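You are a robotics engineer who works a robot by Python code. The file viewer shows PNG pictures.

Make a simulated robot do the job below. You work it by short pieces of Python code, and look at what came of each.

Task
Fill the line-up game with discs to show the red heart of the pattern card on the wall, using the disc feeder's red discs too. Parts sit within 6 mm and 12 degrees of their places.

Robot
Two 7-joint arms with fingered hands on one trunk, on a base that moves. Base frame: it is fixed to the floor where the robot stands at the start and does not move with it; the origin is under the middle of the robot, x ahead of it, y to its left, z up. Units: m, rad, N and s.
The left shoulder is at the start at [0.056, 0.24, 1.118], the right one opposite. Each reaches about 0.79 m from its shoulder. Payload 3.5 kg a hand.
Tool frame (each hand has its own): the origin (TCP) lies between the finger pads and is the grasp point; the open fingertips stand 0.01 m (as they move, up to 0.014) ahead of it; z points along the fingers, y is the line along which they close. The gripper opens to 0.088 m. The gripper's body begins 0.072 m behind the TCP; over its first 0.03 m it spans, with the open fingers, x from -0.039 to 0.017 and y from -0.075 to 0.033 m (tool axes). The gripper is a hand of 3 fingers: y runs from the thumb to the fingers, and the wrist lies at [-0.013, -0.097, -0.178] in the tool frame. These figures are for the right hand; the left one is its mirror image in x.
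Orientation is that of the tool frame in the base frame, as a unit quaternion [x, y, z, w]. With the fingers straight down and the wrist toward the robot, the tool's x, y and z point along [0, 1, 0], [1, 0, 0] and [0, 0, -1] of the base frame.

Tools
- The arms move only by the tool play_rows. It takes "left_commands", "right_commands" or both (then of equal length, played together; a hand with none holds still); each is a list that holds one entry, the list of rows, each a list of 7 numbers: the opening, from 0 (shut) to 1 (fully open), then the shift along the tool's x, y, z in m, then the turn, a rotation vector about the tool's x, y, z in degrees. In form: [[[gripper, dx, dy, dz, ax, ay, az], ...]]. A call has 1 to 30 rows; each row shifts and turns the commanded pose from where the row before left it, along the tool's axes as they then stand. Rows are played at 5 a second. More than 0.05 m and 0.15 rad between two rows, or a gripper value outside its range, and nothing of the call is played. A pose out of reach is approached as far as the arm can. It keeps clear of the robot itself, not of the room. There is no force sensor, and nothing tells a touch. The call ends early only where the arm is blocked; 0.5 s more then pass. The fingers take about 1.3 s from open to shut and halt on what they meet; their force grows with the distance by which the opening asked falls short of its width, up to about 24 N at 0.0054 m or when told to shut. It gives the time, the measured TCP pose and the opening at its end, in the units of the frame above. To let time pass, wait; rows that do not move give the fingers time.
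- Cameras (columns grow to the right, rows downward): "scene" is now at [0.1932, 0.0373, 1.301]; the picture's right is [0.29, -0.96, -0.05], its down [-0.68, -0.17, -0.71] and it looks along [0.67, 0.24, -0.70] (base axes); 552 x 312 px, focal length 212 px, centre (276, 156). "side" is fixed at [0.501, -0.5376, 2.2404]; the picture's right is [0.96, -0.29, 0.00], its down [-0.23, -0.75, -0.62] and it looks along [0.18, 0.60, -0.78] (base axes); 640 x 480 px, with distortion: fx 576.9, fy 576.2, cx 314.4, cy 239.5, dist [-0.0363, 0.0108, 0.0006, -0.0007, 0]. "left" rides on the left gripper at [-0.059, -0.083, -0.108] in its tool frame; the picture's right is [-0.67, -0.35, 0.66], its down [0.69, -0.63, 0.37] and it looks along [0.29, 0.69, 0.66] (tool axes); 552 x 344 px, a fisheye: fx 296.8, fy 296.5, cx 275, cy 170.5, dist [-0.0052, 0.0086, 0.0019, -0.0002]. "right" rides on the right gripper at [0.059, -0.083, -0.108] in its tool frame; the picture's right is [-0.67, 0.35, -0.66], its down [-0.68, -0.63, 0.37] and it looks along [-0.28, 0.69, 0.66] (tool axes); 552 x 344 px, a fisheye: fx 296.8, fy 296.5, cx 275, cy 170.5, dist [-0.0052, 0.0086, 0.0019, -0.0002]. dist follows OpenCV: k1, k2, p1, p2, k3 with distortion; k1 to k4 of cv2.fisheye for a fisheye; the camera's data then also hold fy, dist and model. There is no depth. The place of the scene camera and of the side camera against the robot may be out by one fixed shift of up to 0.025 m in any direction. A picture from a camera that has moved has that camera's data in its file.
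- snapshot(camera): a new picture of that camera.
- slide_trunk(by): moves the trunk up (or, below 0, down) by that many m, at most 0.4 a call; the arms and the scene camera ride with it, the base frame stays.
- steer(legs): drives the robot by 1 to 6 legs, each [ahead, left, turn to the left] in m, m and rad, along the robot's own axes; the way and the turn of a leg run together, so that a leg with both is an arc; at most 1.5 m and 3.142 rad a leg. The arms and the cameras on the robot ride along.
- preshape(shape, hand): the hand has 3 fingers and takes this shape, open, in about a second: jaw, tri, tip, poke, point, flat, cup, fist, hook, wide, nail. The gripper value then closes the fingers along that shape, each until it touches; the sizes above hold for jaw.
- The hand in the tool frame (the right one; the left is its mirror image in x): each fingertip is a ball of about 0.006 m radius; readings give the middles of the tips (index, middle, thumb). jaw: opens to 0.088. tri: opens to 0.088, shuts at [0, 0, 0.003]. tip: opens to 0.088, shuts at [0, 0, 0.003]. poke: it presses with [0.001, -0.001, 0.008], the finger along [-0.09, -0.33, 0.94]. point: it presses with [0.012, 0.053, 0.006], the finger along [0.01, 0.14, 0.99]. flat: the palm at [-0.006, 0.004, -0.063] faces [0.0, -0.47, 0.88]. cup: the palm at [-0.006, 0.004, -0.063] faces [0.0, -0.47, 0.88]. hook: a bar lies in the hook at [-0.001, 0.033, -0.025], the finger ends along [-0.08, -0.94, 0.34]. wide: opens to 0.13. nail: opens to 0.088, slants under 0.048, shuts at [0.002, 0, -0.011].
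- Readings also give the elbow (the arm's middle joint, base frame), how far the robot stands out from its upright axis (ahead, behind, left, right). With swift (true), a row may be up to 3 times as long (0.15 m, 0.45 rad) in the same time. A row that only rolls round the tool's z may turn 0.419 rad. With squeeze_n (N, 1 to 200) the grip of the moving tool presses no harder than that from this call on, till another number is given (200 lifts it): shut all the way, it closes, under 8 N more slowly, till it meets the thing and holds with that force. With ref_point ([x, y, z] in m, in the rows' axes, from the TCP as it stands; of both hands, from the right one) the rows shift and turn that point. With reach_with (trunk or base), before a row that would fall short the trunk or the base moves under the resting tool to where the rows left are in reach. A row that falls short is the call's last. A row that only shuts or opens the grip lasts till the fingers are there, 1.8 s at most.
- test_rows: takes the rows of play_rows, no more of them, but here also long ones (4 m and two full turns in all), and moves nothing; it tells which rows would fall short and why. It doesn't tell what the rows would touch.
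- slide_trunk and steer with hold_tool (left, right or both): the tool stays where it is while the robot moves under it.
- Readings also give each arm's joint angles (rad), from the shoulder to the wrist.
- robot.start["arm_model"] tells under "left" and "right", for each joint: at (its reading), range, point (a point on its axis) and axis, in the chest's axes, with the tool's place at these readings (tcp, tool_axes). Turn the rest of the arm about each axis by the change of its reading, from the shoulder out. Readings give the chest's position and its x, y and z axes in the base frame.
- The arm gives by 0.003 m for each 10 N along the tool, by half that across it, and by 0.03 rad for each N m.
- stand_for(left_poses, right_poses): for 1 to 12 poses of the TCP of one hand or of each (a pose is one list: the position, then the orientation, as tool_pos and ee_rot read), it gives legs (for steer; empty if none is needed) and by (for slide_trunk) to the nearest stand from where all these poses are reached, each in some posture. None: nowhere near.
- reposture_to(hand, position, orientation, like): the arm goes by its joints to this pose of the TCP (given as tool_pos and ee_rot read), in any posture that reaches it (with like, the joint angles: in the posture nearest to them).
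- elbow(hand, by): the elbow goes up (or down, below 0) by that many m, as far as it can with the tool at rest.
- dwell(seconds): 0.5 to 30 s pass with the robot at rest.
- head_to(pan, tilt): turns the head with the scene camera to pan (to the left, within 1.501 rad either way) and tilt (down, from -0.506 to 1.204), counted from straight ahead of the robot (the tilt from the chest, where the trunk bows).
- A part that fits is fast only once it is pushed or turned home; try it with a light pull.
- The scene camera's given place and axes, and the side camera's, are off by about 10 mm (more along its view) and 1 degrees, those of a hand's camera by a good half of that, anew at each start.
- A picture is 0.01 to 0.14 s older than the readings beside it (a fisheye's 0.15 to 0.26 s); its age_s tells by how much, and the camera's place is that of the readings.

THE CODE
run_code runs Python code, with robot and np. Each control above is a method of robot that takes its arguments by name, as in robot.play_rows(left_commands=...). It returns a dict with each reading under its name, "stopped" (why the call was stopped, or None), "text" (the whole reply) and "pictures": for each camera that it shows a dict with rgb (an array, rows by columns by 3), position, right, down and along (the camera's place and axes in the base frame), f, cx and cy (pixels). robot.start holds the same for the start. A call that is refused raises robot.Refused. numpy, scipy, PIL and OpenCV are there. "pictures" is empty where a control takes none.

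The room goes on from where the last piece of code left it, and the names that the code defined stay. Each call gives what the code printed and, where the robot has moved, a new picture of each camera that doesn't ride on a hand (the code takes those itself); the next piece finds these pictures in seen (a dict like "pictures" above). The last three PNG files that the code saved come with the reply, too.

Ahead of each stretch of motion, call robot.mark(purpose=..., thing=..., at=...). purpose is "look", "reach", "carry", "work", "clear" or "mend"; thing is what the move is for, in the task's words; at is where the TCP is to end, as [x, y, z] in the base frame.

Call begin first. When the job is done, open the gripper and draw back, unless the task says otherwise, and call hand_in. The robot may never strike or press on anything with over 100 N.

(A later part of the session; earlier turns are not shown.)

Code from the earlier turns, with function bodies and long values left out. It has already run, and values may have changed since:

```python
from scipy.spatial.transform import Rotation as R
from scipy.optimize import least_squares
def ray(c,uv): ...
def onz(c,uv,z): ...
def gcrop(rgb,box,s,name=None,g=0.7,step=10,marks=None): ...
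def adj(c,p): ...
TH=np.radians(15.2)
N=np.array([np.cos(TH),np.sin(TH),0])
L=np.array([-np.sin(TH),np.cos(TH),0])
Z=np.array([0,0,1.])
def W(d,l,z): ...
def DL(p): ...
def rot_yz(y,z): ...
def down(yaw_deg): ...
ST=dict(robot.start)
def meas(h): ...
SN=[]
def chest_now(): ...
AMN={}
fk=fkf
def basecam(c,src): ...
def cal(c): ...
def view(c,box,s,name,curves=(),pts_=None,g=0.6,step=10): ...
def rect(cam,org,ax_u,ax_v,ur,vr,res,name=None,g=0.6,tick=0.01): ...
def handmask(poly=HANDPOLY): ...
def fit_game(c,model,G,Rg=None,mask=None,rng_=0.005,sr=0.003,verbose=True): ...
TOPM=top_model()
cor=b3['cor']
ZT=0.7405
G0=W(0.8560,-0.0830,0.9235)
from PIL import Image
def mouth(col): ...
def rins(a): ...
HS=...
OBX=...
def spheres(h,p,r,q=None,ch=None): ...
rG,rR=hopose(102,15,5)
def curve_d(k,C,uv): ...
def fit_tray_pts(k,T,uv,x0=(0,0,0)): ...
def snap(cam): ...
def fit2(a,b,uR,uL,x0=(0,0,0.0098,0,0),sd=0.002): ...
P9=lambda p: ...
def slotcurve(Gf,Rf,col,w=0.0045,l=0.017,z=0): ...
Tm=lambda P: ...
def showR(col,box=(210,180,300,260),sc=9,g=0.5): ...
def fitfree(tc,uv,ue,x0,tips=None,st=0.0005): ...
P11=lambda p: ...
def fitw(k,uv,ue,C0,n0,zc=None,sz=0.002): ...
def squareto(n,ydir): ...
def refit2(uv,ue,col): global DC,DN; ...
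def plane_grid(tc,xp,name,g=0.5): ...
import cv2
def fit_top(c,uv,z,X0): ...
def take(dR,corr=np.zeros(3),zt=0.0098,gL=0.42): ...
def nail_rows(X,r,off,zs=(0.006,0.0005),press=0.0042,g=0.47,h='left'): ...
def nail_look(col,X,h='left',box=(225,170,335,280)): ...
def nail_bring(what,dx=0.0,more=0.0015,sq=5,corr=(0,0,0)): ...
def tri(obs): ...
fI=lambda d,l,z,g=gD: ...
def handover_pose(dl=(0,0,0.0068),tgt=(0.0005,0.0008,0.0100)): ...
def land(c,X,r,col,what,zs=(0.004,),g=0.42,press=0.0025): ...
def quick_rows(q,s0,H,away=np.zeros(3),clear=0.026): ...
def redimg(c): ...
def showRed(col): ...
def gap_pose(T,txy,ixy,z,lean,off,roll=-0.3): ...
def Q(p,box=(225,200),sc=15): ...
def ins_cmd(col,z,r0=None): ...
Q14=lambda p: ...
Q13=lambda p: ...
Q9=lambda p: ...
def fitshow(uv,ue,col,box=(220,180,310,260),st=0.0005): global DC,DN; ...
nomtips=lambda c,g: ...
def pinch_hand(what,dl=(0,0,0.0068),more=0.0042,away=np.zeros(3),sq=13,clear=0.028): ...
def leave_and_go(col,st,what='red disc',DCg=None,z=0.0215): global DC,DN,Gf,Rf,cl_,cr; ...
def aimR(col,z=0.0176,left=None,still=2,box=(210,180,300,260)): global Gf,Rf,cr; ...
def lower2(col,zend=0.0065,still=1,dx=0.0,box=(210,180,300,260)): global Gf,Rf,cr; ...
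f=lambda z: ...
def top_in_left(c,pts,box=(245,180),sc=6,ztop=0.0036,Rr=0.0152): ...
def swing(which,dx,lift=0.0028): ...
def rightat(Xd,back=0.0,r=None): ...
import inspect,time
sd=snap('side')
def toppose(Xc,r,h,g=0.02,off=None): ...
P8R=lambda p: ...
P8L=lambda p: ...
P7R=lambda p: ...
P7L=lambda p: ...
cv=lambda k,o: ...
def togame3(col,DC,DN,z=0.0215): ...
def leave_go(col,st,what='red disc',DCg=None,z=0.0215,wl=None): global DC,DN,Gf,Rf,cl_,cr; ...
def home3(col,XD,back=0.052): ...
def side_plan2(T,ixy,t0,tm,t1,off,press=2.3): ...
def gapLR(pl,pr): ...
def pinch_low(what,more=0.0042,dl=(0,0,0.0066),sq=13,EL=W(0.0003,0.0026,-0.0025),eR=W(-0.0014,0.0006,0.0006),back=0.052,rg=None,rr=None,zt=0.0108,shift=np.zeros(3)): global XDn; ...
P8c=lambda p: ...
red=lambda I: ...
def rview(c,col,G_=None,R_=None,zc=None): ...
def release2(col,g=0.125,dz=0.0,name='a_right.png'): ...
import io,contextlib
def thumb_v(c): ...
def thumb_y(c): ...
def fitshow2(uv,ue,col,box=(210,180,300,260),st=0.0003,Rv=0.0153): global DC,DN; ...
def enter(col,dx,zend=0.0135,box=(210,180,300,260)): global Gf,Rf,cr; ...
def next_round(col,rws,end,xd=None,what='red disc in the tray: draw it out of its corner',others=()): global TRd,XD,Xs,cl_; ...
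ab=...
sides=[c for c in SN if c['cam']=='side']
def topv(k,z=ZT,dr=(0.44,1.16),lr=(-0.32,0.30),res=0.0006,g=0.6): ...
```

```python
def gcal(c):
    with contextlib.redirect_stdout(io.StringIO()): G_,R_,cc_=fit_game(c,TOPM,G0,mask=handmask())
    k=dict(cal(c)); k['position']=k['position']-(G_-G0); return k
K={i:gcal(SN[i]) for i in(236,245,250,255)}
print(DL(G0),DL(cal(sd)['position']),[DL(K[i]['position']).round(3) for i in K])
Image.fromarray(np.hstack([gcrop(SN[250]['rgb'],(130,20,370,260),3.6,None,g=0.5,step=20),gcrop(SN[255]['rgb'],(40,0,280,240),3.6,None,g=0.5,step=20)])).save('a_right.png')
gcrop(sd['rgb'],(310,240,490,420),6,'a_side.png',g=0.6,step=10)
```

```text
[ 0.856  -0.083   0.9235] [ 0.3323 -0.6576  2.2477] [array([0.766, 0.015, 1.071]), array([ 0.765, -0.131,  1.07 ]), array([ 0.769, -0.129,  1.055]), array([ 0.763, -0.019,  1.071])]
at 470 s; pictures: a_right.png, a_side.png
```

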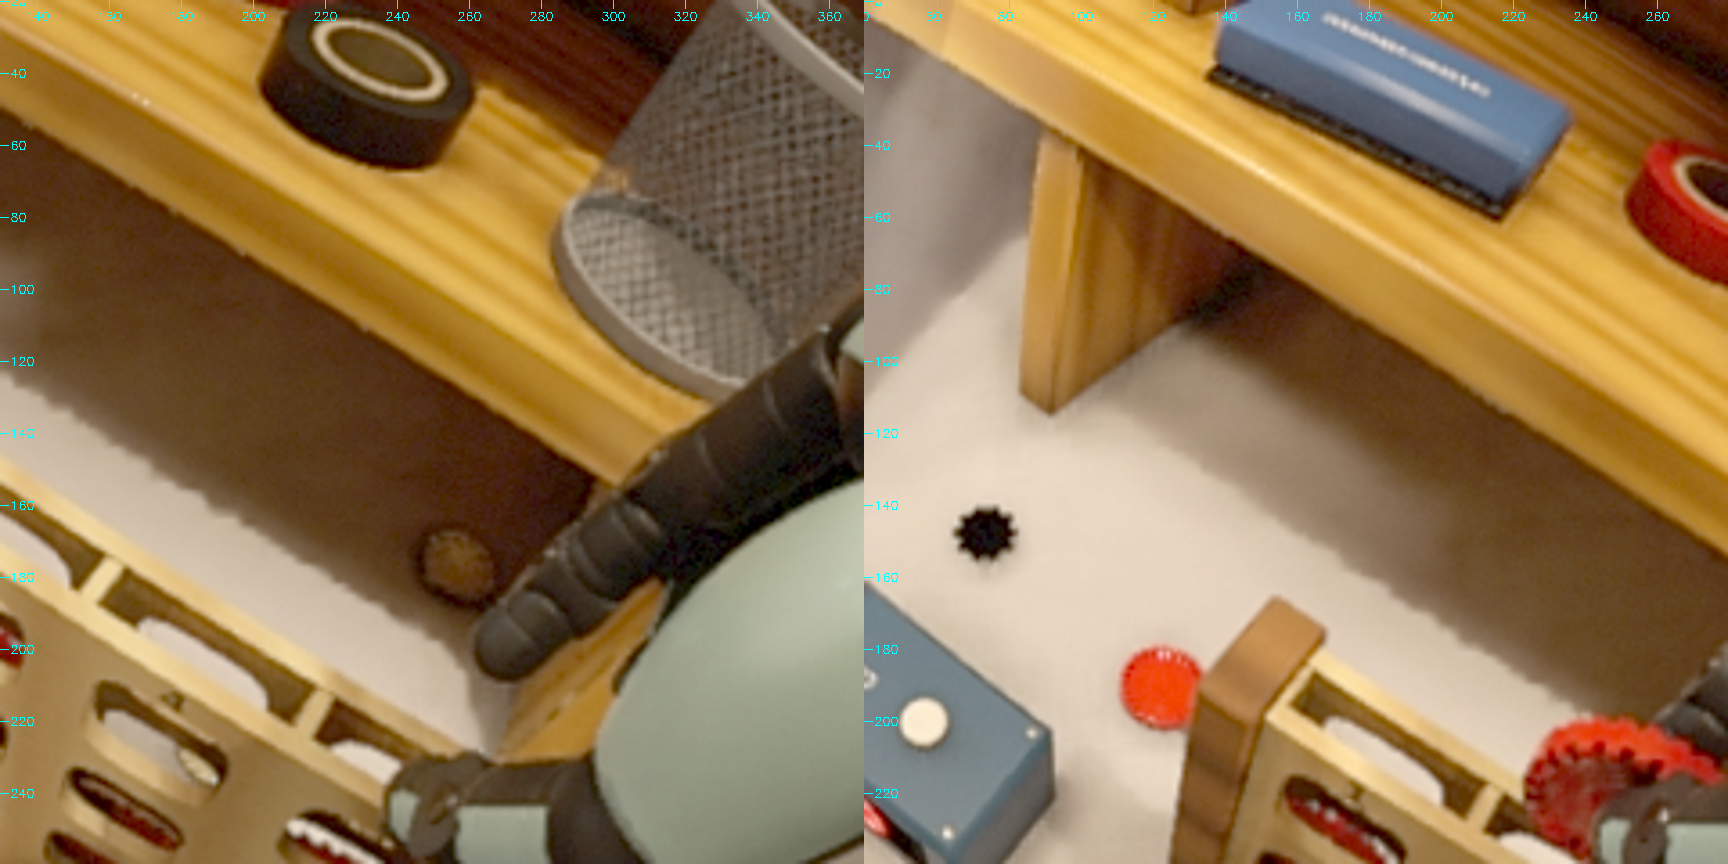

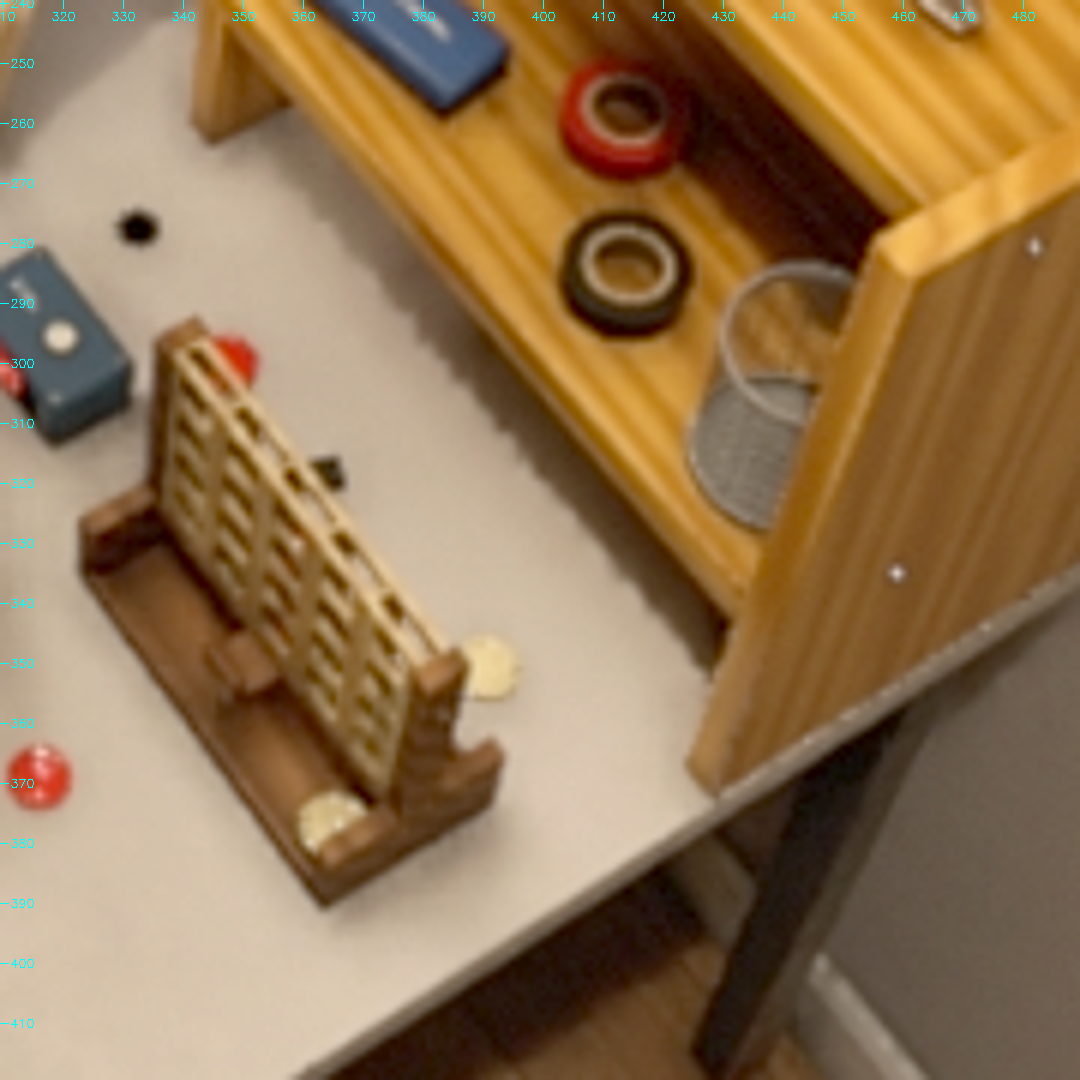

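```python
ks=cal(sd)
A250=lambda p:np.array(p,float)/3.6+[130,20]-0.5
A255=lambda p:(np.array(p,float)-[864,0])/3.6+[40,0]-0.5
AS=lambda p:np.array(p,float)/6+[310,240]-0.5
def line_dz(obs):
    A=[];b=[]
    for k,uv in obs:
        o=DL(k['position']); v=DL(ray(k,np.atleast_2d(uv))[0]); n=np.array([-v[2],v[0]]); n/=np.linalg.norm(n); A.append(n); b.append(n@o[[0,2]])
    x=np.linalg.lstsq(np.array(A),np.array(b),rcond=None)[0]; return x.round(4),((np.array(A)@x-b)*1000).round(1)
print('board lower front',line_dz([(K[250],A250((100,168))),(K[250],A250((400,348))),(K[250],A250((600,478))),(K[255],A255((1100,155))),(K[255],A255((1500,408))),(ks,AS((400,240))),(ks,AS((700,585)))]))
print('board upper front',line_dz([(K[250],A250((100,78))),(K[250],A250((400,262))),(K[250],A250((620,410))),(K[255],A255((1100,85))),(K[255],A255((1500,328))),(ks,AS((400,212))),(ks,AS((700,552)))]))
for nm,k,uv,z in[('divider foot',K[255],A255((1052,414)),ZT),('divider foot s',ks,AS((213,145)),ZT),('panel foot inner',ks,AS((688,770)),ZT),('panel foot outer',ks,AS((716,798)),ZT),('panel inner line',K[250],A250((592,480)),ZT),('panel inner',K[250],A250((505,700)),ZT),('cream under',K[250],A250((456,566)),ZT+0.005),('cream3',ks,AS((490,667)),ZT+0.004),('red2',ks,AS((40,778)),ZT+0.004),('red3',K[255],A255((1163,688)),ZT+0.004),('gear',K[255],A255((985,533)),ZT+0.004),('black part',ks,AS((328,472)),ZT+0.005),('game FR foot',ks,AS((326,910)),ZT),('game BR foot',ks,AS((497,802)),ZT),('game FL foot',ks,AS((82,572)),ZT),('table edge',ks,AS((300,1073)),ZT),('table edge',ks,AS((1070,570)),ZT),('leg foot',ks,AS((720,1078)),0),('baseboard',ks,AS((870,1075)),0)]:
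    print(nm,DL(onz(k,np.atleast_2d(uv),z)).round(4))
for nm,uv,z in[('can rim L',(422,478),0.3),('can rim top',(455,453),0.3),('can rim R',(488,478),0.3)]: print(nm,DL(onz(ks,np.array([uv],float),z)).round(3))
U=lambda p:np.array(p,float)/1.5-0.5
print('room corner',DL(onz(K[250],np.atleast_2d(U((532,1010-516))),0.09)).round(3),DL(onz(K[245],np.atleast_2d(U((1362-828,492))),0.09)).round(3),'can',DL(onz(K[250],np.atleast_2d(U((460,1015-516))),0.3)).round(3),DL(onz(K[250],np.atleast_2d(U((395,968-516))),0.3)).round(3))
print(SN[0]['cam'],SN[1]['cam'],[ (c['id']) for c in SN if c['cam']=='scene'])
Image.fromarray((255*(SN[0]['rgb']/255.)**0.6).astype(np.uint8)).resize((1280,960),Image.BICUBIC).save('a_side.png')
```

```text
board lower front (array([0.9895, 0.8852]), array([ 0.3, -0.2,  0.5, -0.5, -0.1,  1.1, -1.1]))
board upper front (array([0.9878, 0.9094]), array([-1.4, -0.1,  1.6, -0.1, -0. ,  1.5, -1.6]))
divider foot [1.0099 0.1985 0.7405]
divider foot s [1.0098 0.1983 0.7405]
panel foot inner [ 0.9929 -0.2231  0.7405]
panel foot outer [ 0.9949 -0.2414  0.7405]
panel inner line [ 1.1712 -0.2162  0.7405]
panel inner [ 1.0258 -0.2147  0.7405]
cream under [ 1.0691 -0.174   0.7455]
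cream3 [ 0.945  -0.1307  0.7445]
red2 [ 0.7313 -0.0628  0.7445]
red3 [0.9371 0.0796 0.7445]
gear [0.9445 0.1732 0.7445]
black part [ 0.9419 -0.0013  0.7455]
game FR foot [ 0.8076 -0.1875  0.7405]
game BR foot [ 0.9067 -0.1872  0.7405]
game FL foot [0.809  0.0198 0.7405]
table edge [ 0.7528 -0.2441  0.7405]
table edge [ 1.2205 -0.2419  0.7405]
leg foot [ 1.1934 -0.1953  0.    ]
baseboard [ 1.2792 -0.2482  0.    ]
can rim L [ 0.931 -0.397  0.3  ]
can rim top [ 1.076 -0.394  0.3  ]
can rim R [ 1.113 -0.515  0.3  ]
room corner [ 1.231 -0.921  0.09 ] [ 1.259 -0.931  0.09 ] can [ 1.057 -0.57   0.3  ] [ 1.093 -0.408  0.3  ]
side scene [1, 8, 15, 30, 46, 53, 62, 78, 80, 83, 99, 158, 160, 184, 218, 220, 235]
at 470 s; pictures: a_side.png
```

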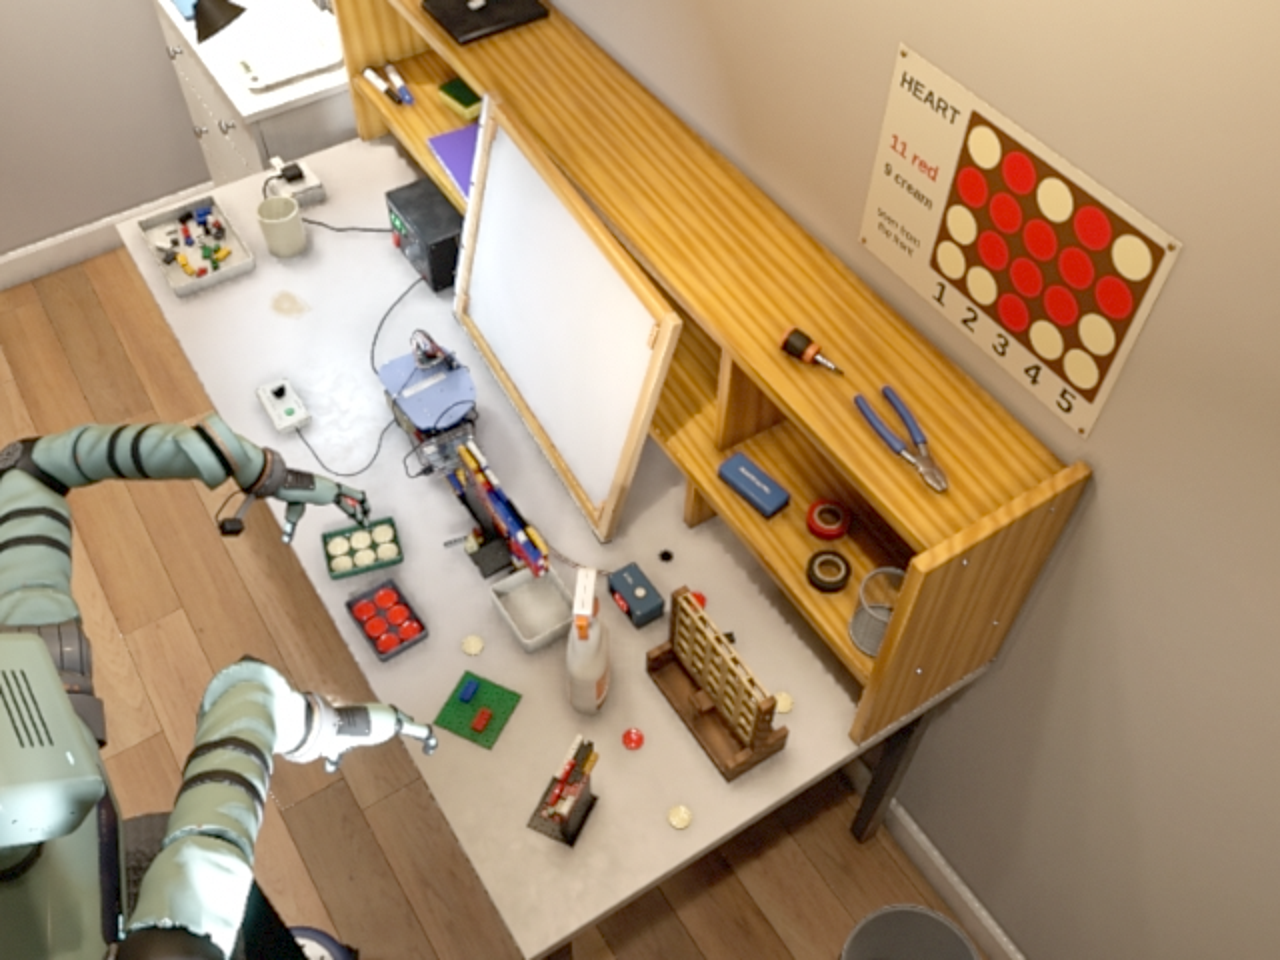

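```python
print({k:robot.start[k] for k in('chest position','chest axes','stands out','trunk travel left (down, up)','robot x, y, heading') if k in robot.start})
ch=chest_now(); print(DL(ch[0]))
for h in('left','right'):
    t,Rm,pp_,ax=fk(h,np.array(ST[h+'_joint angles'])); print(h,np.array([DL(ch[0]+ch[1].apply(x)) for x in pp_]).round(3).tolist(),AMN[h]['rg'].round(2).tolist())
P=lambda p,r:[float(a) for a in p]+[float(a) for a in r.as_quat()]
for nm,h,p,r in[('red3 L','left',W(0.937,0.08,0.757),down(-30)),('cream3 L','left',W(0.945,-0.13,0.757),down(-75)),('edge R .94','right',W(0.945,-0.25,0.744),rR),('edge R .73','right',W(0.73,-0.25,0.744),rR)]:
    try:
        o=robot.stand_for(**{h+'_poses':[P(p,r)]}); print(nm,o['text'][:300])
    except Exception as e: print(nm,e)
gcrop(seen['side']['rgb'],(0,150,330,480),3.4,'a_side.png',g=0.45,step=20)
```

```text
{'chest position': [0.0249, 0.0019, 1.1217], 'chest axes': [[0.9849, -0.0003, -0.173], [0.0, 1.0, -0.0017], [0.173, 0.0016, 0.9849]], 'stands out': [0.468, 0.258, 0.609, 0.313], 'trunk travel left (down, up)': [-0.2, 0.255], 'robot x, y, heading': [0.0008, 0.0067, -0.001]}
[0.1843 0.1804 1.2143]
left [[0.221, 0.352, 1.213], [0.23, 0.418, 1.214], [0.258, 0.493, 1.171], [0.336, 0.649, 1.05], [0.363, 0.565, 1.012], [0.387, 0.375, 0.981], [0.43, 0.37, 0.947]] [[-1.15, 2.97], [-0.4, 2.57], [-2.57, 2.57], [0.03, 2.51], [-2.86, 2.86], [-2.86, 2.86], [-3.0, 3.0]]
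right [[0.222, 0.006, 1.212], [0.239, -0.059, 1.219], [0.303, -0.112, 1.182], [0.471, -0.214, 1.103], [0.565, -0.195, 1.094], [0.737, -0.105, 1.103], [0.775, -0.095, 1.064]] [[-1.15, 2.97], [-0.4, 2.57], [-2.57, 2.57], [0.03, 2.51], [-2.86, 2.86], [-2.86, 2.86], [-3.0, 3.0]]
red3 L legs: [[0.075, -0.075, 0.0], [0.0, 0.0, -0.262]]
by: -0.2
cream3 L legs: [[0.075, -0.075, 0.0], [0.0, 0.0, -1.047]]
by: -0.2
edge R .94 legs: [[0.075, -0.225, 0.0], [0.0, 0.0, 0.524]]
by: -0.2
edge R .73 legs: [[0.075, -0.075, 0.0]]
by: -0.2
at 470 s; pictures: scene, side, a_side.png
```

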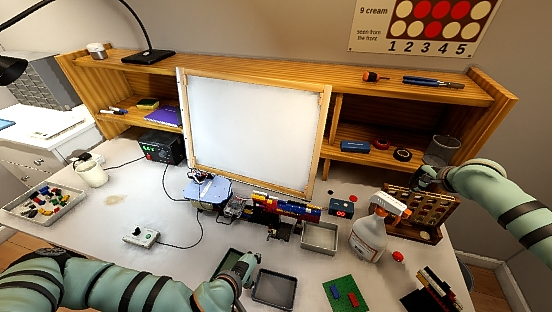

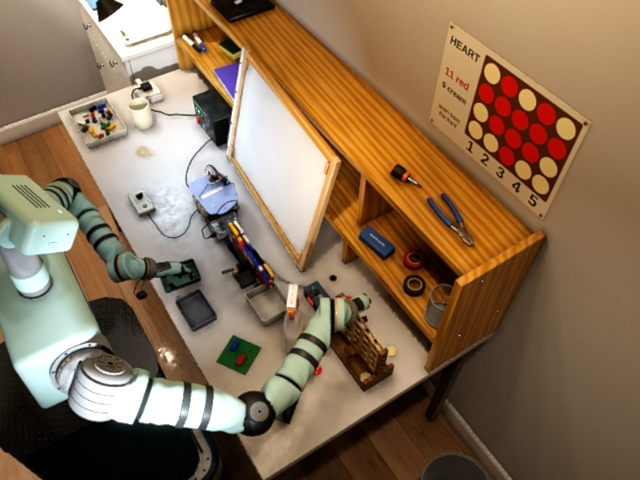

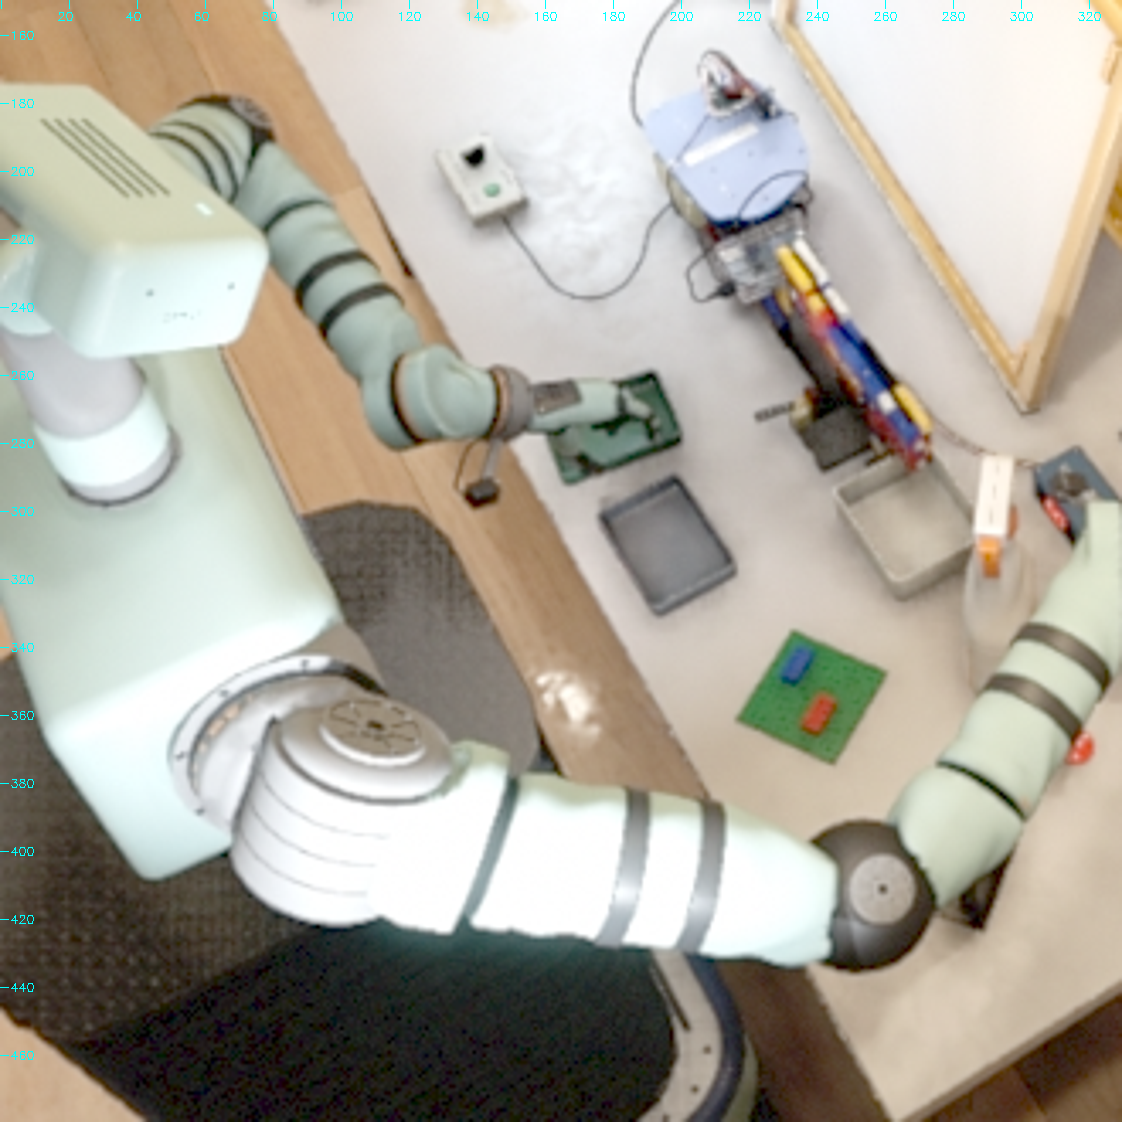

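```python
def circ(k,C,r):
    v=C-k['position']; v/=np.linalg.norm(v); e1=np.cross(v,[0.3,0.2,0.9]); e1/=np.linalg.norm(e1); e2=np.cross(v,e1); a=np.linspace(0,2*np.pi,40); return C+r*(np.cos(a)[:,None]*e1+np.sin(a)[:,None]*e2)
sdn=snap('side'); kn_=cal(sdn); cur=[]
for h in('left','right'):
    P_,rad=spheres(h,*meas(h),np.array(ST[h+'_joint angles']),chest_now()); cur+=[circ(kn_,W(*p),r) for p,r in zip(P_,rad)]
view(kn_,(40,160,400,460),4,'a_side.png',curves=cur,g=0.55,step=20)
a,b=ab; kL=cal(b); kR=cal(a)
P_,rad=spheres('right',a['tp'],a['tr']); i1=view(kL,(0,0,552,344),1.5,None,curves=[circ(kL,W(*p),r) for p,r in zip(P_,rad)],g=0.4,step=0)
P_,rad=spheres('left',b['tp'],b['tr']); i2=view(kR,(0,0,552,344),1.5,None,curves=[circ(kR,W(*p),r) for p,r in zip(P_,rad)],g=0.5,step=0)
Image.fromarray(np.hstack([i1,i2])).save('a_2.png')
for uv in[(143,335),(122,299),(157,370),(222,455),(215,430)]:
    o=DL(kn_['position']); v=DL(ray(kn_,np.array([uv],float))[0]); print(uv,'on the mid plane',(o+v*(0.18-o[1])/v[1]).round(3),'z=.25',(o+v*(0.25-o[2])/v[2]).round(3),'z=.1',(o+v*(0.1-o[2])/v[2]).round(3))
```

```text
(143, 335) on the mid plane [0.357 0.18  0.934] z=.25 [0.37  0.616 0.25 ] z=.1 [0.373 0.712 0.1  ]
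(122, 299) on the mid plane [0.349 0.18  1.113] z=.25 [0.362 0.817 0.25 ] z=.1 [0.364 0.928 0.1  ]
(157, 370) on the mid plane [0.351 0.18  0.736] z=.25 [0.358 0.449 0.25 ] z=.1 [0.359 0.532 0.1  ]
(222, 455) on the mid plane [ 0.437  0.18  -0.159] z=.25 [0.419 0.038 0.25 ] z=.1 [0.426 0.09  0.1  ]
(215, 430) on the mid plane [0.445 0.18  0.119] z=.25 [0.438 0.128 0.25 ] z=.1 [0.446 0.187 0.1  ]
at 470 s; pictures: a_side.png, a_2.png
```

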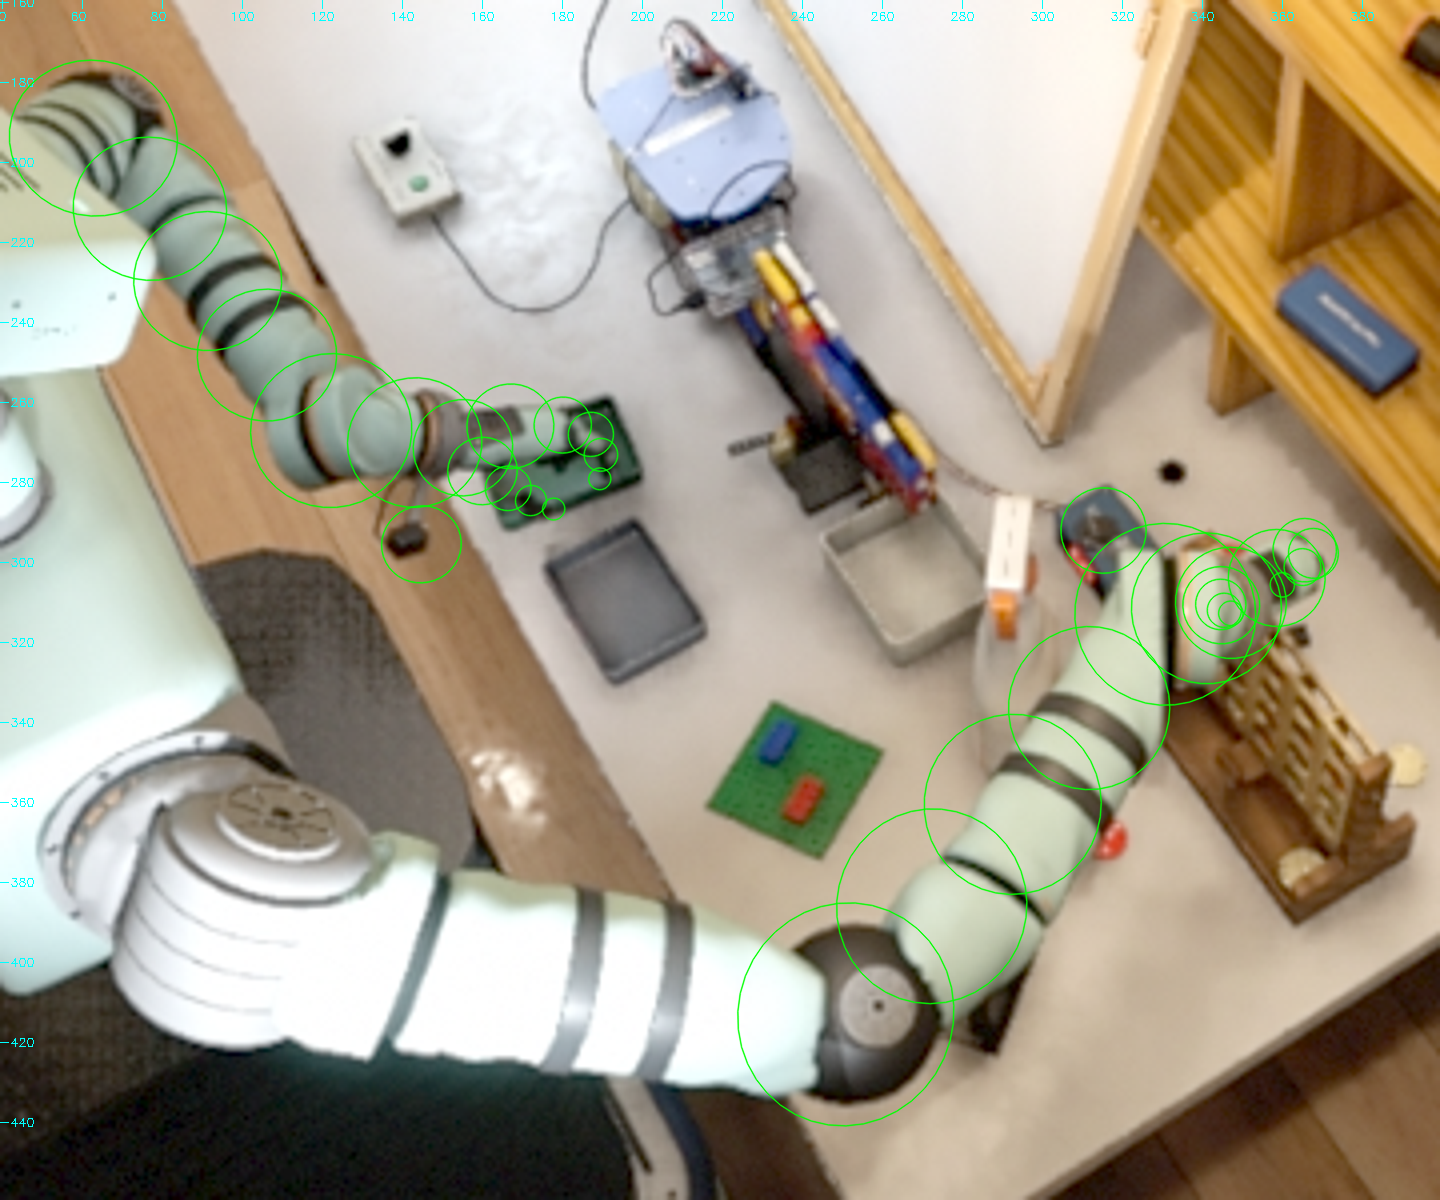

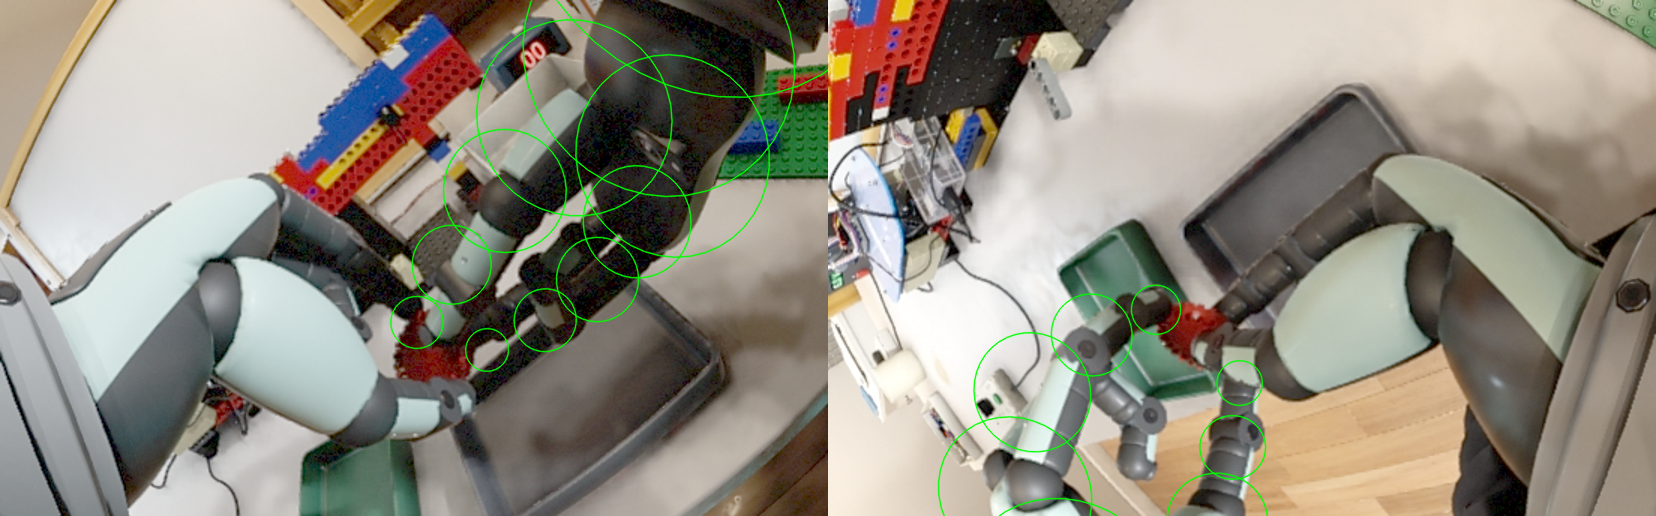

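```python
HS2=np.array([[0,0.005,0.003,0.0065],[0,-0.006,0.002,0.007],[0.001,0.016,-0.015,0.008],[0.003,0.026,-0.035,0.010],[0.003,0.027,-0.055,0.012],[-0.013,0.026,-0.05,0.012],[-0.004,0.017,-0.075,0.019],
 [0,-0.016,-0.015,0.009],[0,-0.027,-0.035,0.012],[0.0,-0.035,-0.06,0.018],[-0.009,-0.008,-0.092,0.026],[-0.008,-0.042,-0.095,0.028],[-0.013,-0.047,-0.131,0.039],[-0.013,-0.07,-0.153,0.043],[-0.013,-0.097,-0.178,0.049],[0.064,-0.092,-0.118,0.023],[0.035,-0.075,-0.128,0.014]])
ENV={'table':((0.455,1.27),(-0.243,1.3),(0.70,ZT)),'grid':((0.843,0.869),(-0.1875,0.021),(ZT,0.930)),'footR':((0.807,0.907),(-0.1875,-0.174),(ZT,0.787)),'footL':((0.807,0.907),(0.007,0.021),(ZT,0.787)),'lip':((0.807,0.812),(-0.18,0.01),(ZT,0.757)),'tab':((0.82,0.848),(-0.099,-0.067),(0.76,0.785)),
 'board':((0.988,1.25),(-0.223,1.0),(0.885,0.91)),'panel':((0.993,1.25),(-0.242,-0.219),(ZT,1.21)),'topboard':((0.99,1.25),(-0.223,1.0),(1.13,1.20)),'cup':((1.01,1.11),(-0.215,-0.10),(0.91,1.02)),'divider':((1.01,1.25),(0.198,0.216),(ZT,1.15)),
 'counter':((0.833,0.885),(0.086,0.168),(ZT,0.789)),'bottle':((0.685,0.77),(-0.003,0.09),(ZT,1.015)),'tower':((0.545,0.66),(-0.152,-0.045),(ZT,0.868)),'bin':OBX['bin'],'ramp':OBX['ramp'],'canvas':OBX['canvas'],'plate':OBX['plate'],'redtray':((0.482,0.575),(0.228,0.355),(ZT,0.7615)),'wallR':((-1,1.4),(-1.5,-0.92),(0,3)),'wallB':((1.26,1.5),(-1.5,1.5),(0,3))}
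def setenv():
    global EN,EB
    EN=list(ENV); EB=np.array([ENV[k] for k in EN],float)
setenv()
MD=np.array([N,L,Z])  # base -> dlz
def chest_at(d,l,head,z):
    a=TH+np.radians(head); f=(1.214-z)/(1.214-1.1217); pitch=np.radians(4.3+5.7*f); off=-0.005+0.029*f
    return W(d,l,z)+off*np.array([np.cos(a),np.sin(a),0]),R.from_euler('z',a)*R.from_euler('y',pitch)
def body(h,q,ch,S=None):
    t,Rm,pp,ax=fk(h,q); C=ch[1].as_matrix(); Rw=C@Rm; tw=ch[0]+C@t; S_=(HS2 if S is None else S).copy()
    if h=='left': S_[:,0]*=-1
    J=ch[0]+pp@C.T; P_=np.vstack([tw+S_[:,:3]@Rw.T,[J[5]+(J[3]-J[5])*s for s in(0.15,0.3,0.45,0.6,0.8,1)],[J[3]+(J[1]-J[3])*s for s in(0.25,0.5)]])
    return tw,Rw,P_@MD.T,np.r_[S_[:,3],0.045,0.041,0.041,0.043,0.046,0.05,0.047,0.05]
def gaps(P_,rad):
    dd=np.maximum(EB[None,:,:,0]-P_[:,None],P_[:,None]-EB[None,:,:,1]); return np.linalg.norm(np.maximum(dd,0),axis=2)+np.minimum(dd.max(2),0)-rad[:,None]
def want(n,m=0.025):
    M=np.full((n,len(EN)),m); M[:2,EN.index('table')]=-0.01; M[[2,7],EN.index('table')]=0.004; M[[3,8,5],EN.index('table')]=0.012; M[[0,1,2,7]]=np.minimum(M[[0,1,2,7]],0.008); M[[3,8,4,5]]=np.minimum(M[[3,8,4,5]],0.014); return M
def report(h,q,ch,lim=0.03):
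    tw,Rw,P_,rad=body(h,q,ch); G=gaps(P_,rad); G[[0,1,2,7],EN.index('table')]=1; zt=MD@Rw[:,2]; yt=MD@Rw[:,1]
    return 'q %s z %s y %s %s'%(q.round(2),zt.round(2),yt.round(2),{EN[j]:(int(G[:,j].min()*1000),int(G[:,j].argmin())) for j in range(len(EN)) if G[:,j].min()<lim})
def resid(h,q,ch,X,r=None,extra=None,m=0.025,pt=(0,0,0.003)):
    tw,Rw,P_,rad=body(h,q,ch); G=gaps(P_,rad); rg=AMN[h]['rg']
    o=[(tw+Rw@np.array(pt)-X)/0.001,np.maximum(0,want(len(rad),m)-G).max(1)/0.004,np.maximum(0,np.maximum(rg[:,0]+0.2-q,q-rg[:,1]+0.2))/0.05,[max(0,0.45-q[3])/0.1,max(0,0.3-abs(q[5]))/0.1]]
    if r is not None: o.append(R.from_matrix(Rw@r.as_matrix().T).as_rotvec()/0.005)
    if extra: o.append(extra(MD@Rw))
    return np.concatenate(o)
def solve(h,ch,X,q0,r=None,extra=None,m=0.025,wq=0.3,pt=(0,0,0.003),n=40):
    q0=np.array(q0,float); so=least_squares(lambda q:np.r_[resid(h,q,ch,X,r,extra,m,pt),wq*(q-q0)],q0,max_nfev=n); return so.x,so.cost
qI=np.array(ST['right_joint angles']); print(report('right',qI,chest_now(),0.05))
ZTOP=ZT+0.0115
rE=rot_yz(-Z*np.cos(0.06)-L*np.sin(0.06),L*np.cos(0.06)-Z*np.sin(0.06))
t0=time.time()
for sd_ in[(0.26,-0.15,0,1.12),(0.30,-0.35,20,1.12),(0.36,-0.44,35,1.12),(0.44,-0.50,50,1.12),(0.60,-0.50,80,1.15)]:
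    ch=chest_at(*sd_); print('STAND',sd_)
    for nm,X,r in[('under',W(1.062,-0.172,ZTOP),None),('cream3',W(0.945,-0.131,ZTOP),None),('red3',W(0.937,0.075,ZTOP),None),('edge.74',W(0.74,-0.25,ZT+0.003),rE),('edge.94',W(0.94,-0.25,ZT+0.003),rE),('col1',mouth(1)+0.02*Z,rins(25)),('col5',mouth(5)+0.02*Z,rins(20))]:
        q,c=min([solve('right',ch,X,q0,r) for q0 in(qI,[0.77,0.8,-1.32,1.71,1.39,-0.41,2.46])],key=lambda a:a[1]); print('  ',nm,round(c,1),report('right',q,ch,0.024) if c<100 else '')
print(time.time()-t0)
```

```text
q [ 0.96  0.77 -0.73  1.23  1.17 -1.    0.95] z [ 0.1   0.26 -0.96] y [ 0.99 -0.05  0.09] {'grid': (4, 1), 'bottle': (29, 15)}
STAND (0.26, -0.15, 0, 1.12)
   under 1079.5 
   cream3 22.0 q [ 1.38  0.16 -1.34  0.3   2.15 -0.69  1.09] z [-0.07  0.81 -0.58] y [ 0.81 -0.29 -0.51] {'table': (10, 5), 'grid': (18, 13), 'footR': (7, 9), 'panel': (16, 6)}
   red3 1296.5 
   edge.74 0.1 q [ 0.78  0.87 -0.99  1.47  2.2  -0.97  2.05] z [ 0.    1.   -0.06] y [-0.   -0.06 -1.  ] {}
   edge.94 814.9 
   col1 0.1 q [ 1.39  0.17 -0.81  1.27  1.02 -1.51  1.74] z [ 0.    0.42 -0.91] y [1. 0. 0.] {'grid': (7, 0)}
   col5 0.1 q [ 1.28  0.58 -0.82  1.63  1.23 -1.58  1.7 ] z [ 0.    0.34 -0.94] y [1. 0. 0.] {'grid': (7, 0)}
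STAND (0.3, -0.35, 20, 1.12)
   under 80.8 q [ 1.35  0.12 -1.63  0.23 -0.2  -0.08  0.46] z [ 0.93 -0.05 -0.36] y [-0.05  0.96 -0.28] {'table': (9, 3), 'grid': (22, 13), 'footR': (16, 12), 'panel': (-2, 9)}
   cream3 5.8 q [ 1.3   0.29 -1.08  0.57  1.98 -0.68 -0.9 ] z [ 0.2   0.16 -0.97] y [0.07 0.98 0.18] {'grid': (21, 12), 'footR': (12, 9), 'board': (21, 12)}
   red3 3038.9 
   edge.74 0.0 q [ 0.49  0.77 -0.8   1.83  1.35 -0.78  2.8 ] z [-0.    1.   -0.06] y [-0.   -0.06 -1.  ] {}
   edge.94 0.1 q [ 0.95  0.6  -0.82  0.88  2.17 -1.    2.07] z [ 0.    1.   -0.06] y [ 0.   -0.06 -1.  ] {}
   col1 0.1 q [ 1.46  0.06 -0.77  1.04  0.86 -1.61  2.02] z [-0.    0.42 -0.91] y [1. 0. 0.] {'grid': (7, 0)}
   col5 0.1 q [ 1.72  0.71 -1.45  1.69  1.34 -1.46  2.41] z [ 0.    0.34 -0.94] y [1. 0. 0.] {'grid': (7, 0)}
STAND (0.36, -0.44, 35, 1.12)
   under 219.2 
   cream3 4.1 q [ 1.09  0.52 -0.92  1.07  1.33 -0.78 -0.31] z [ 0.25  0.11 -0.96] y [-0.08  0.99  0.09] {'grid': (20, 13), 'footR': (16, 9), 'board': (20, 13), 'panel': (23, 14)}
   red3 1854.7 
   edge.74 0.1 q [ 0.    0.18 -0.28  2.01  1.01 -1.29  2.8 ] z [-0.    1.   -0.06] y [ 0.   -0.06 -1.  ] {}
   edge.94 0.0 q [ 0.78  0.93 -1.    1.42  1.89 -0.51  2.44] z [ 0.    1.   -0.06] y [ 0.   -0.06 -1.  ] {}
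   col1 0.2 q [ 1.79  0.33 -1.47  1.14  1.36 -1.48  2.54] z [-0.    0.42 -0.91] y [1. 0. 0.] {'grid': (7, 0)}
   col5 0.2 q [ 1.78  0.78 -1.53  1.83  1.44 -1.67  2.79] z [-0.    0.34 -0.94] y [ 1.  0. -0.] {'grid': (7, 0)}
STAND (0.44, -0.5, 50, 1.12)
   under 234.9 
   cream3 4.1 q [ 0.6   0.5  -0.4   1.51  1.05 -0.86 -0.66] z [ 0.38  0.38 -0.85] y [-0.45  0.87  0.19] {'grid': (23, 6), 'footR': (14, 9), 'board': (21, 13), 'panel': (21, 13)}
   red3 366.1 
   edge.74 0.2 q [-0.27 -0.06 -0.28  2.15  0.68 -1.2   2.8 ] z [-0.    1.   -0.06] y [ 0.   -0.06 -1.  ] {}
   edge.94 0.1 q [ 0.14  0.41 -0.03  1.79  1.21 -1.16  2.8 ] z [-0.    1.   -0.06] y [ 0.   -0.06 -1.  ] {}
   col1 0.2 q [ 1.52  0.39 -1.07  1.33  1.24 -2.02  2.8 ] z [-0.    0.42 -0.91] y [ 1.  0. -0.] {'grid': (7, 0)}
   col5 25.5 q [ 2.48  0.55 -2.4   1.97  1.62 -1.03  3.15] z [-0.    0.34 -0.94] y [ 1.  0. -0.] {'grid': (7, 0)}
STAND (0.6, -0.5, 80, 1.15)
   under 43.2 q [ 0.16  0.39 -0.23  1.86  0.21 -1.96  0.23] z [ 0.82 -0.35 -0.46] y [ 0.08  0.86 -0.51] {'table': (3, 3), 'grid': (-3, 14), 'board': (9, 12), 'panel': (21, 9)}
   cream3 9.3 q [ 0.33  0.15  0.08  1.84  1.06 -2.32 -0.07] z [ 0.41 -0.24 -0.88] y [-0.6   0.65 -0.46] {'table': (22, 3), 'grid': (17, 6), 'board': (14, 13), 'cup': (22, 14)}
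   red3 2.2 q [ 1.38  0.43 -1.56  0.5   1.82 -1.26  0.82] z [ 0.05 -0.47 -0.88] y [ 0.28  0.85 -0.44] {'table': (23, 3), 'grid': (19, 17), 'board': (19, 12)}
   edge.74 1.5 q [-0.9  -0.28 -0.49  2.13  0.03 -0.48  2.83] z [-0.    1.   -0.06] y [-0.   -0.06 -1.  ] {}
   edge.94 0.2 q [ 0.08  1.28 -1.22  2.23  2.1   1.04  1.54] z [ 0.    1.   -0.06] y [ 0.   -0.06 -1.  ] {}
   col1 0.4 q [ 0.7  -0.2  -0.11  1.88  0.14 -2.55  2.41] z [ 0.    0.42 -0.91] y [1. 0. 0.] {'grid': (7, 0)}
   col5 57.6 q [ 2.94 -0.33 -2.83  2.38  2.55 -0.08  2.83] z [ 0.    0.34 -0.94] y [ 1. -0.  0.] {'grid': (7, 0)}
5.531077146530151
at 470 s; pictures: none, as the robot has not moved
```

```python
def stand_res(s):
    d,l,hd,z=s; hd=hd*100; p=np.array([d,l]); dt=np.linalg.norm(np.maximum(0,[0.455-d,-0.243-l]))
    return np.array([max(0,0.205-dt),max(0,0.37-np.linalg.norm(p-[0.51,-0.195])),max(0,0.44-np.linalg.norm(p-[1.02,-0.47])),max(0,-0.56-l),max(0,1.08-z),max(0,z-1.25)])/0.002
def solve_free(h,X,seed,m=0.025,extra=None):
    rng=np.random.default_rng(seed); rg=AMN[h]['rg']; s0=np.array([rng.uniform(0.2,0.4),rng.uniform(-0.55,-0.2),rng.uniform(-0.3,0.6),1.13])
    q0=np.array([rng.uniform(0.5,1.8),rng.uniform(0,1),rng.uniform(-1.6,0),1.0,rng.uniform(-2.5,2.5),rng.choice([-1,1])*rng.uniform(0.5,1.5),rng.uniform(-2.6,2.6)])
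    f=lambda x:np.r_[resid(h,x[:7],chest_at(x[7],x[8],x[9]*100,x[10]),X,None,extra,m),stand_res(x[7:]),0.2*(x[:7]-q0),1.0*(x[7:]-s0)]
    so=least_squares(f,np.r_[q0,s0],max_nfev=60); return so.cost,so.x
XU=W(1.061,-0.170,ZTOP); t0=time.time()
for h in('right','left'):
    res=sorted([solve_free(h,XU,s) for s in range(36)],key=lambda a:a[0])
    for c,x in res[:7]: print(h,round(c,1),(x[7:]*[1,1,100,1]).round(2),report(h,x[:7],chest_at(x[7],x[8],x[9]*100,x[10]),0.022))
    print(time.time()-t0)
```

```text
right 35.5 [ 0.29 -0.5  47.52  1.08] q [ 1.06  0.32 -0.04  0.76  0.13 -0.89 -0.81] z [ 0.86 -0.19 -0.47] y [-0.01  0.92 -0.39] {'table': (6, 3), 'grid': (4, 14), 'board': (15, 12), 'panel': (6, 11)}
right 35.5 [ 0.31 -0.5  42.58  1.08] q [ 1.36  0.46 -1.18  0.57  0.71 -0.72 -0.33] z [ 0.87 -0.18 -0.46] y [-0.02  0.91 -0.41] {'table': (6, 3), 'grid': (4, 14), 'board': (16, 13), 'panel': (7, 11)}
right 36.3 [ 0.45 -0.56 44.4   1.15] q [ 1.42 -0.21  2.26  0.37 -0.07  0.34  2.81] z [ 0.86 -0.19 -0.47] y [-0.01  0.92 -0.39] {'table': (6, 3), 'grid': (4, 14), 'board': (15, 12), 'panel': (7, 11)}
right 37.9 [ 0.21 -0.4  62.8   1.13] q [ 0.94  1.1  -1.36  0.77  0.35 -0.3   0.26] z [ 0.87 -0.16 -0.46] y [ 0.01  0.95 -0.32] {'table': (8, 3), 'grid': (7, 14), 'board': (20, 12), 'panel': (3, 11)}
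right 38.6 [ 0.19 -0.38 43.89  1.08] q [ 1.22  0.68 -0.95  0.43  1.04 -0.37 -1.06] z [ 0.88 -0.15 -0.45] y [-0.02  0.94 -0.35] {'table': (7, 3), 'grid': (8, 14), 'board': (21, 12), 'panel': (3, 11)}
right 40.0 [ 0.17 -0.34 43.58  1.08] q [ 1.19  0.72 -0.83  0.4   1.24 -0.35 -1.4 ] z [ 0.89 -0.14 -0.44] y [-0.03  0.94 -0.35] {'table': (7, 3), 'grid': (9, 14), 'panel': (2, 11)}
right 40.7 [ 0.16 -0.31 44.02  1.08] q [ 1.13  0.78 -0.78  0.44 -1.97  0.35  1.44] z [ 0.89 -0.13 -0.43] y [-0.03  0.94 -0.35] {'table': (6, 3), 'grid': (9, 14), 'panel': (2, 11)}
4.106670618057251
left 9.9 [  0.59  -0.56 -36.02   1.15] q [-0.17  1.5  -1.44  1.29  0.97  1.64  0.79] z [ 0.19 -0.79 -0.58] y [0.98 0.15 0.13] {'table': (17, 8), 'grid': (13, 14), 'footL': (16, 14), 'board': (14, 17)}
left 15.0 [  0.59  -0.56 -20.52   1.15] q [ 0.76  1.44 -2.28  1.32 -1.18 -1.76 -2.53] z [ 0.49 -0.4  -0.78] y [ 0.49 -0.61  0.62] {'table': (12, 8), 'grid': (16, 14), 'footL': (17, 14), 'board': (12, 17)}
left 45.5 [  0.59  -0.56 -28.42   1.12] q [ 0.11  1.76 -1.55  1.65 -1.47 -1.43  2.83] z [ 0.7  -0.09 -0.71] y [ 0.12 -0.97  0.23] {'table': (9, 15), 'grid': (11, 14), 'board': (5, 13), 'panel': (15, 4)}
left 51.1 [  0.3   -0.5  -12.6    1.08] q [ 0.81  0.06  0.78  1.22 -0.67 -0.63  1.33] z [ 0.68  0.02 -0.74] y [0.41 0.82 0.4 ] {'table': (17, 8), 'grid': (11, 14), 'footR': (14, 13), 'panel': (0, 11)}
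left 51.2 [  0.17  -0.56 -45.67   1.08] q [ 0.44  0.9   1.03  0.53 -0.41 -0.33  1.45] z [ 0.66  0.01 -0.75] y [0.45 0.79 0.41] {'table': (17, 8), 'grid': (7, 14), 'footR': (13, 13), 'panel': (1, 11)}
left 51.8 [  0.23  -0.55 -41.71   1.17] q [ 0.36  0.8   0.47  0.43  1.99  0.41 -0.81] z [ 0.68  0.02 -0.74] y [0.41 0.82 0.4 ] {'table': (17, 8), 'grid': (11, 14), 'footR': (14, 13), 'panel': (0, 11)}
left 52.0 [  0.19  -0.56 -25.25   1.08] q [ 0.81  0.81  0.11  0.49  2.42  0.55 -1.3 ] z [ 0.68  0.02 -0.73] y [0.4  0.83 0.39] {'table': (17, 8), 'grid': (12, 14), 'footR': (14, 12), 'panel': (0, 11)}
8.31161379814148
at 470 s; pictures: none, as the robot has not moved
```

```python
print([(c['id'],DL(c['tp']).round(3).tolist()) for c in SN if c['cam']=='left' and 'tp' in c and DL(c['tp'])[1]<0.2 and DL(c['tp'])[0]>0.62])
print([(c['id'],DL(c['tp']).round(3).tolist()) for c in SN if c['cam']=='right' and 'tp' in c and DL(c['tp'])[1]<0.05 and DL(c['tp'])[0]<0.84])
cL=[c for c in SN if c['cam']=='left' and c['id'] in range(219,224)][0]; print(cL['id'])
sc_=[c for c in SN if c['cam']=='scene'][-2]
ims=[topv(k,dr=(0.52,0.96),lr=(-0.26,0.26),res=0.00065,g=0.5) for k in(cal(cL),cal(sc_),K[236],cal(SN[0]))]
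Image.fromarray(np.vstack([np.hstack(ims[:2]),np.hstack(ims[2:])])).save('a_2.png')
```

```text
[(219, [0.641, 0.168, 0.772]), (222, [0.641, 0.168, 0.772])]
[(3, [0.398, -0.076, 1.118]), (7, [0.591, -0.108, 0.95]), (9, [0.605, -0.099, 0.891]), (10, [0.605, -0.099, 0.891]), (11, [0.605, -0.1, 0.893]), (12, [0.61, -0.103, 0.877]), (13, [0.61, -0.103, 0.877]), (14, [0.609, -0.102, 0.881]), (16, [0.609, -0.102, 0.886]), (17, [0.609, -0.102, 0.946]), (22, [0.58, -0.125, 0.892]), (23, [0.58, -0.126, 0.863]), (24, [0.579, -0.126, 0.87]), (25, [0.579, -0.126, 0.87]), (26, [0.579, -0.128, 0.948]), (35, [0.72, -0.191, 0.969]), (36, [0.72, -0.191, 0.969]), (37, [0.724, -0.191, 0.782]), (38, [0.724, -0.19, 0.749]), (39, [0.722, -0.19, 0.75]), (40, [0.723, -0.19, 0.8]), (41, [0.723, -0.188, 0.763]), (42, [0.713, -0.202, 0.737]), (43, [0.712, -0.201, 0.738]), (44, [0.713, -0.202, 0.786]), (45, [0.713, -0.202, 0.786]), (47, [0.713, -0.202, 0.786])]
219
at 470 s; pictures: a_2.png
```

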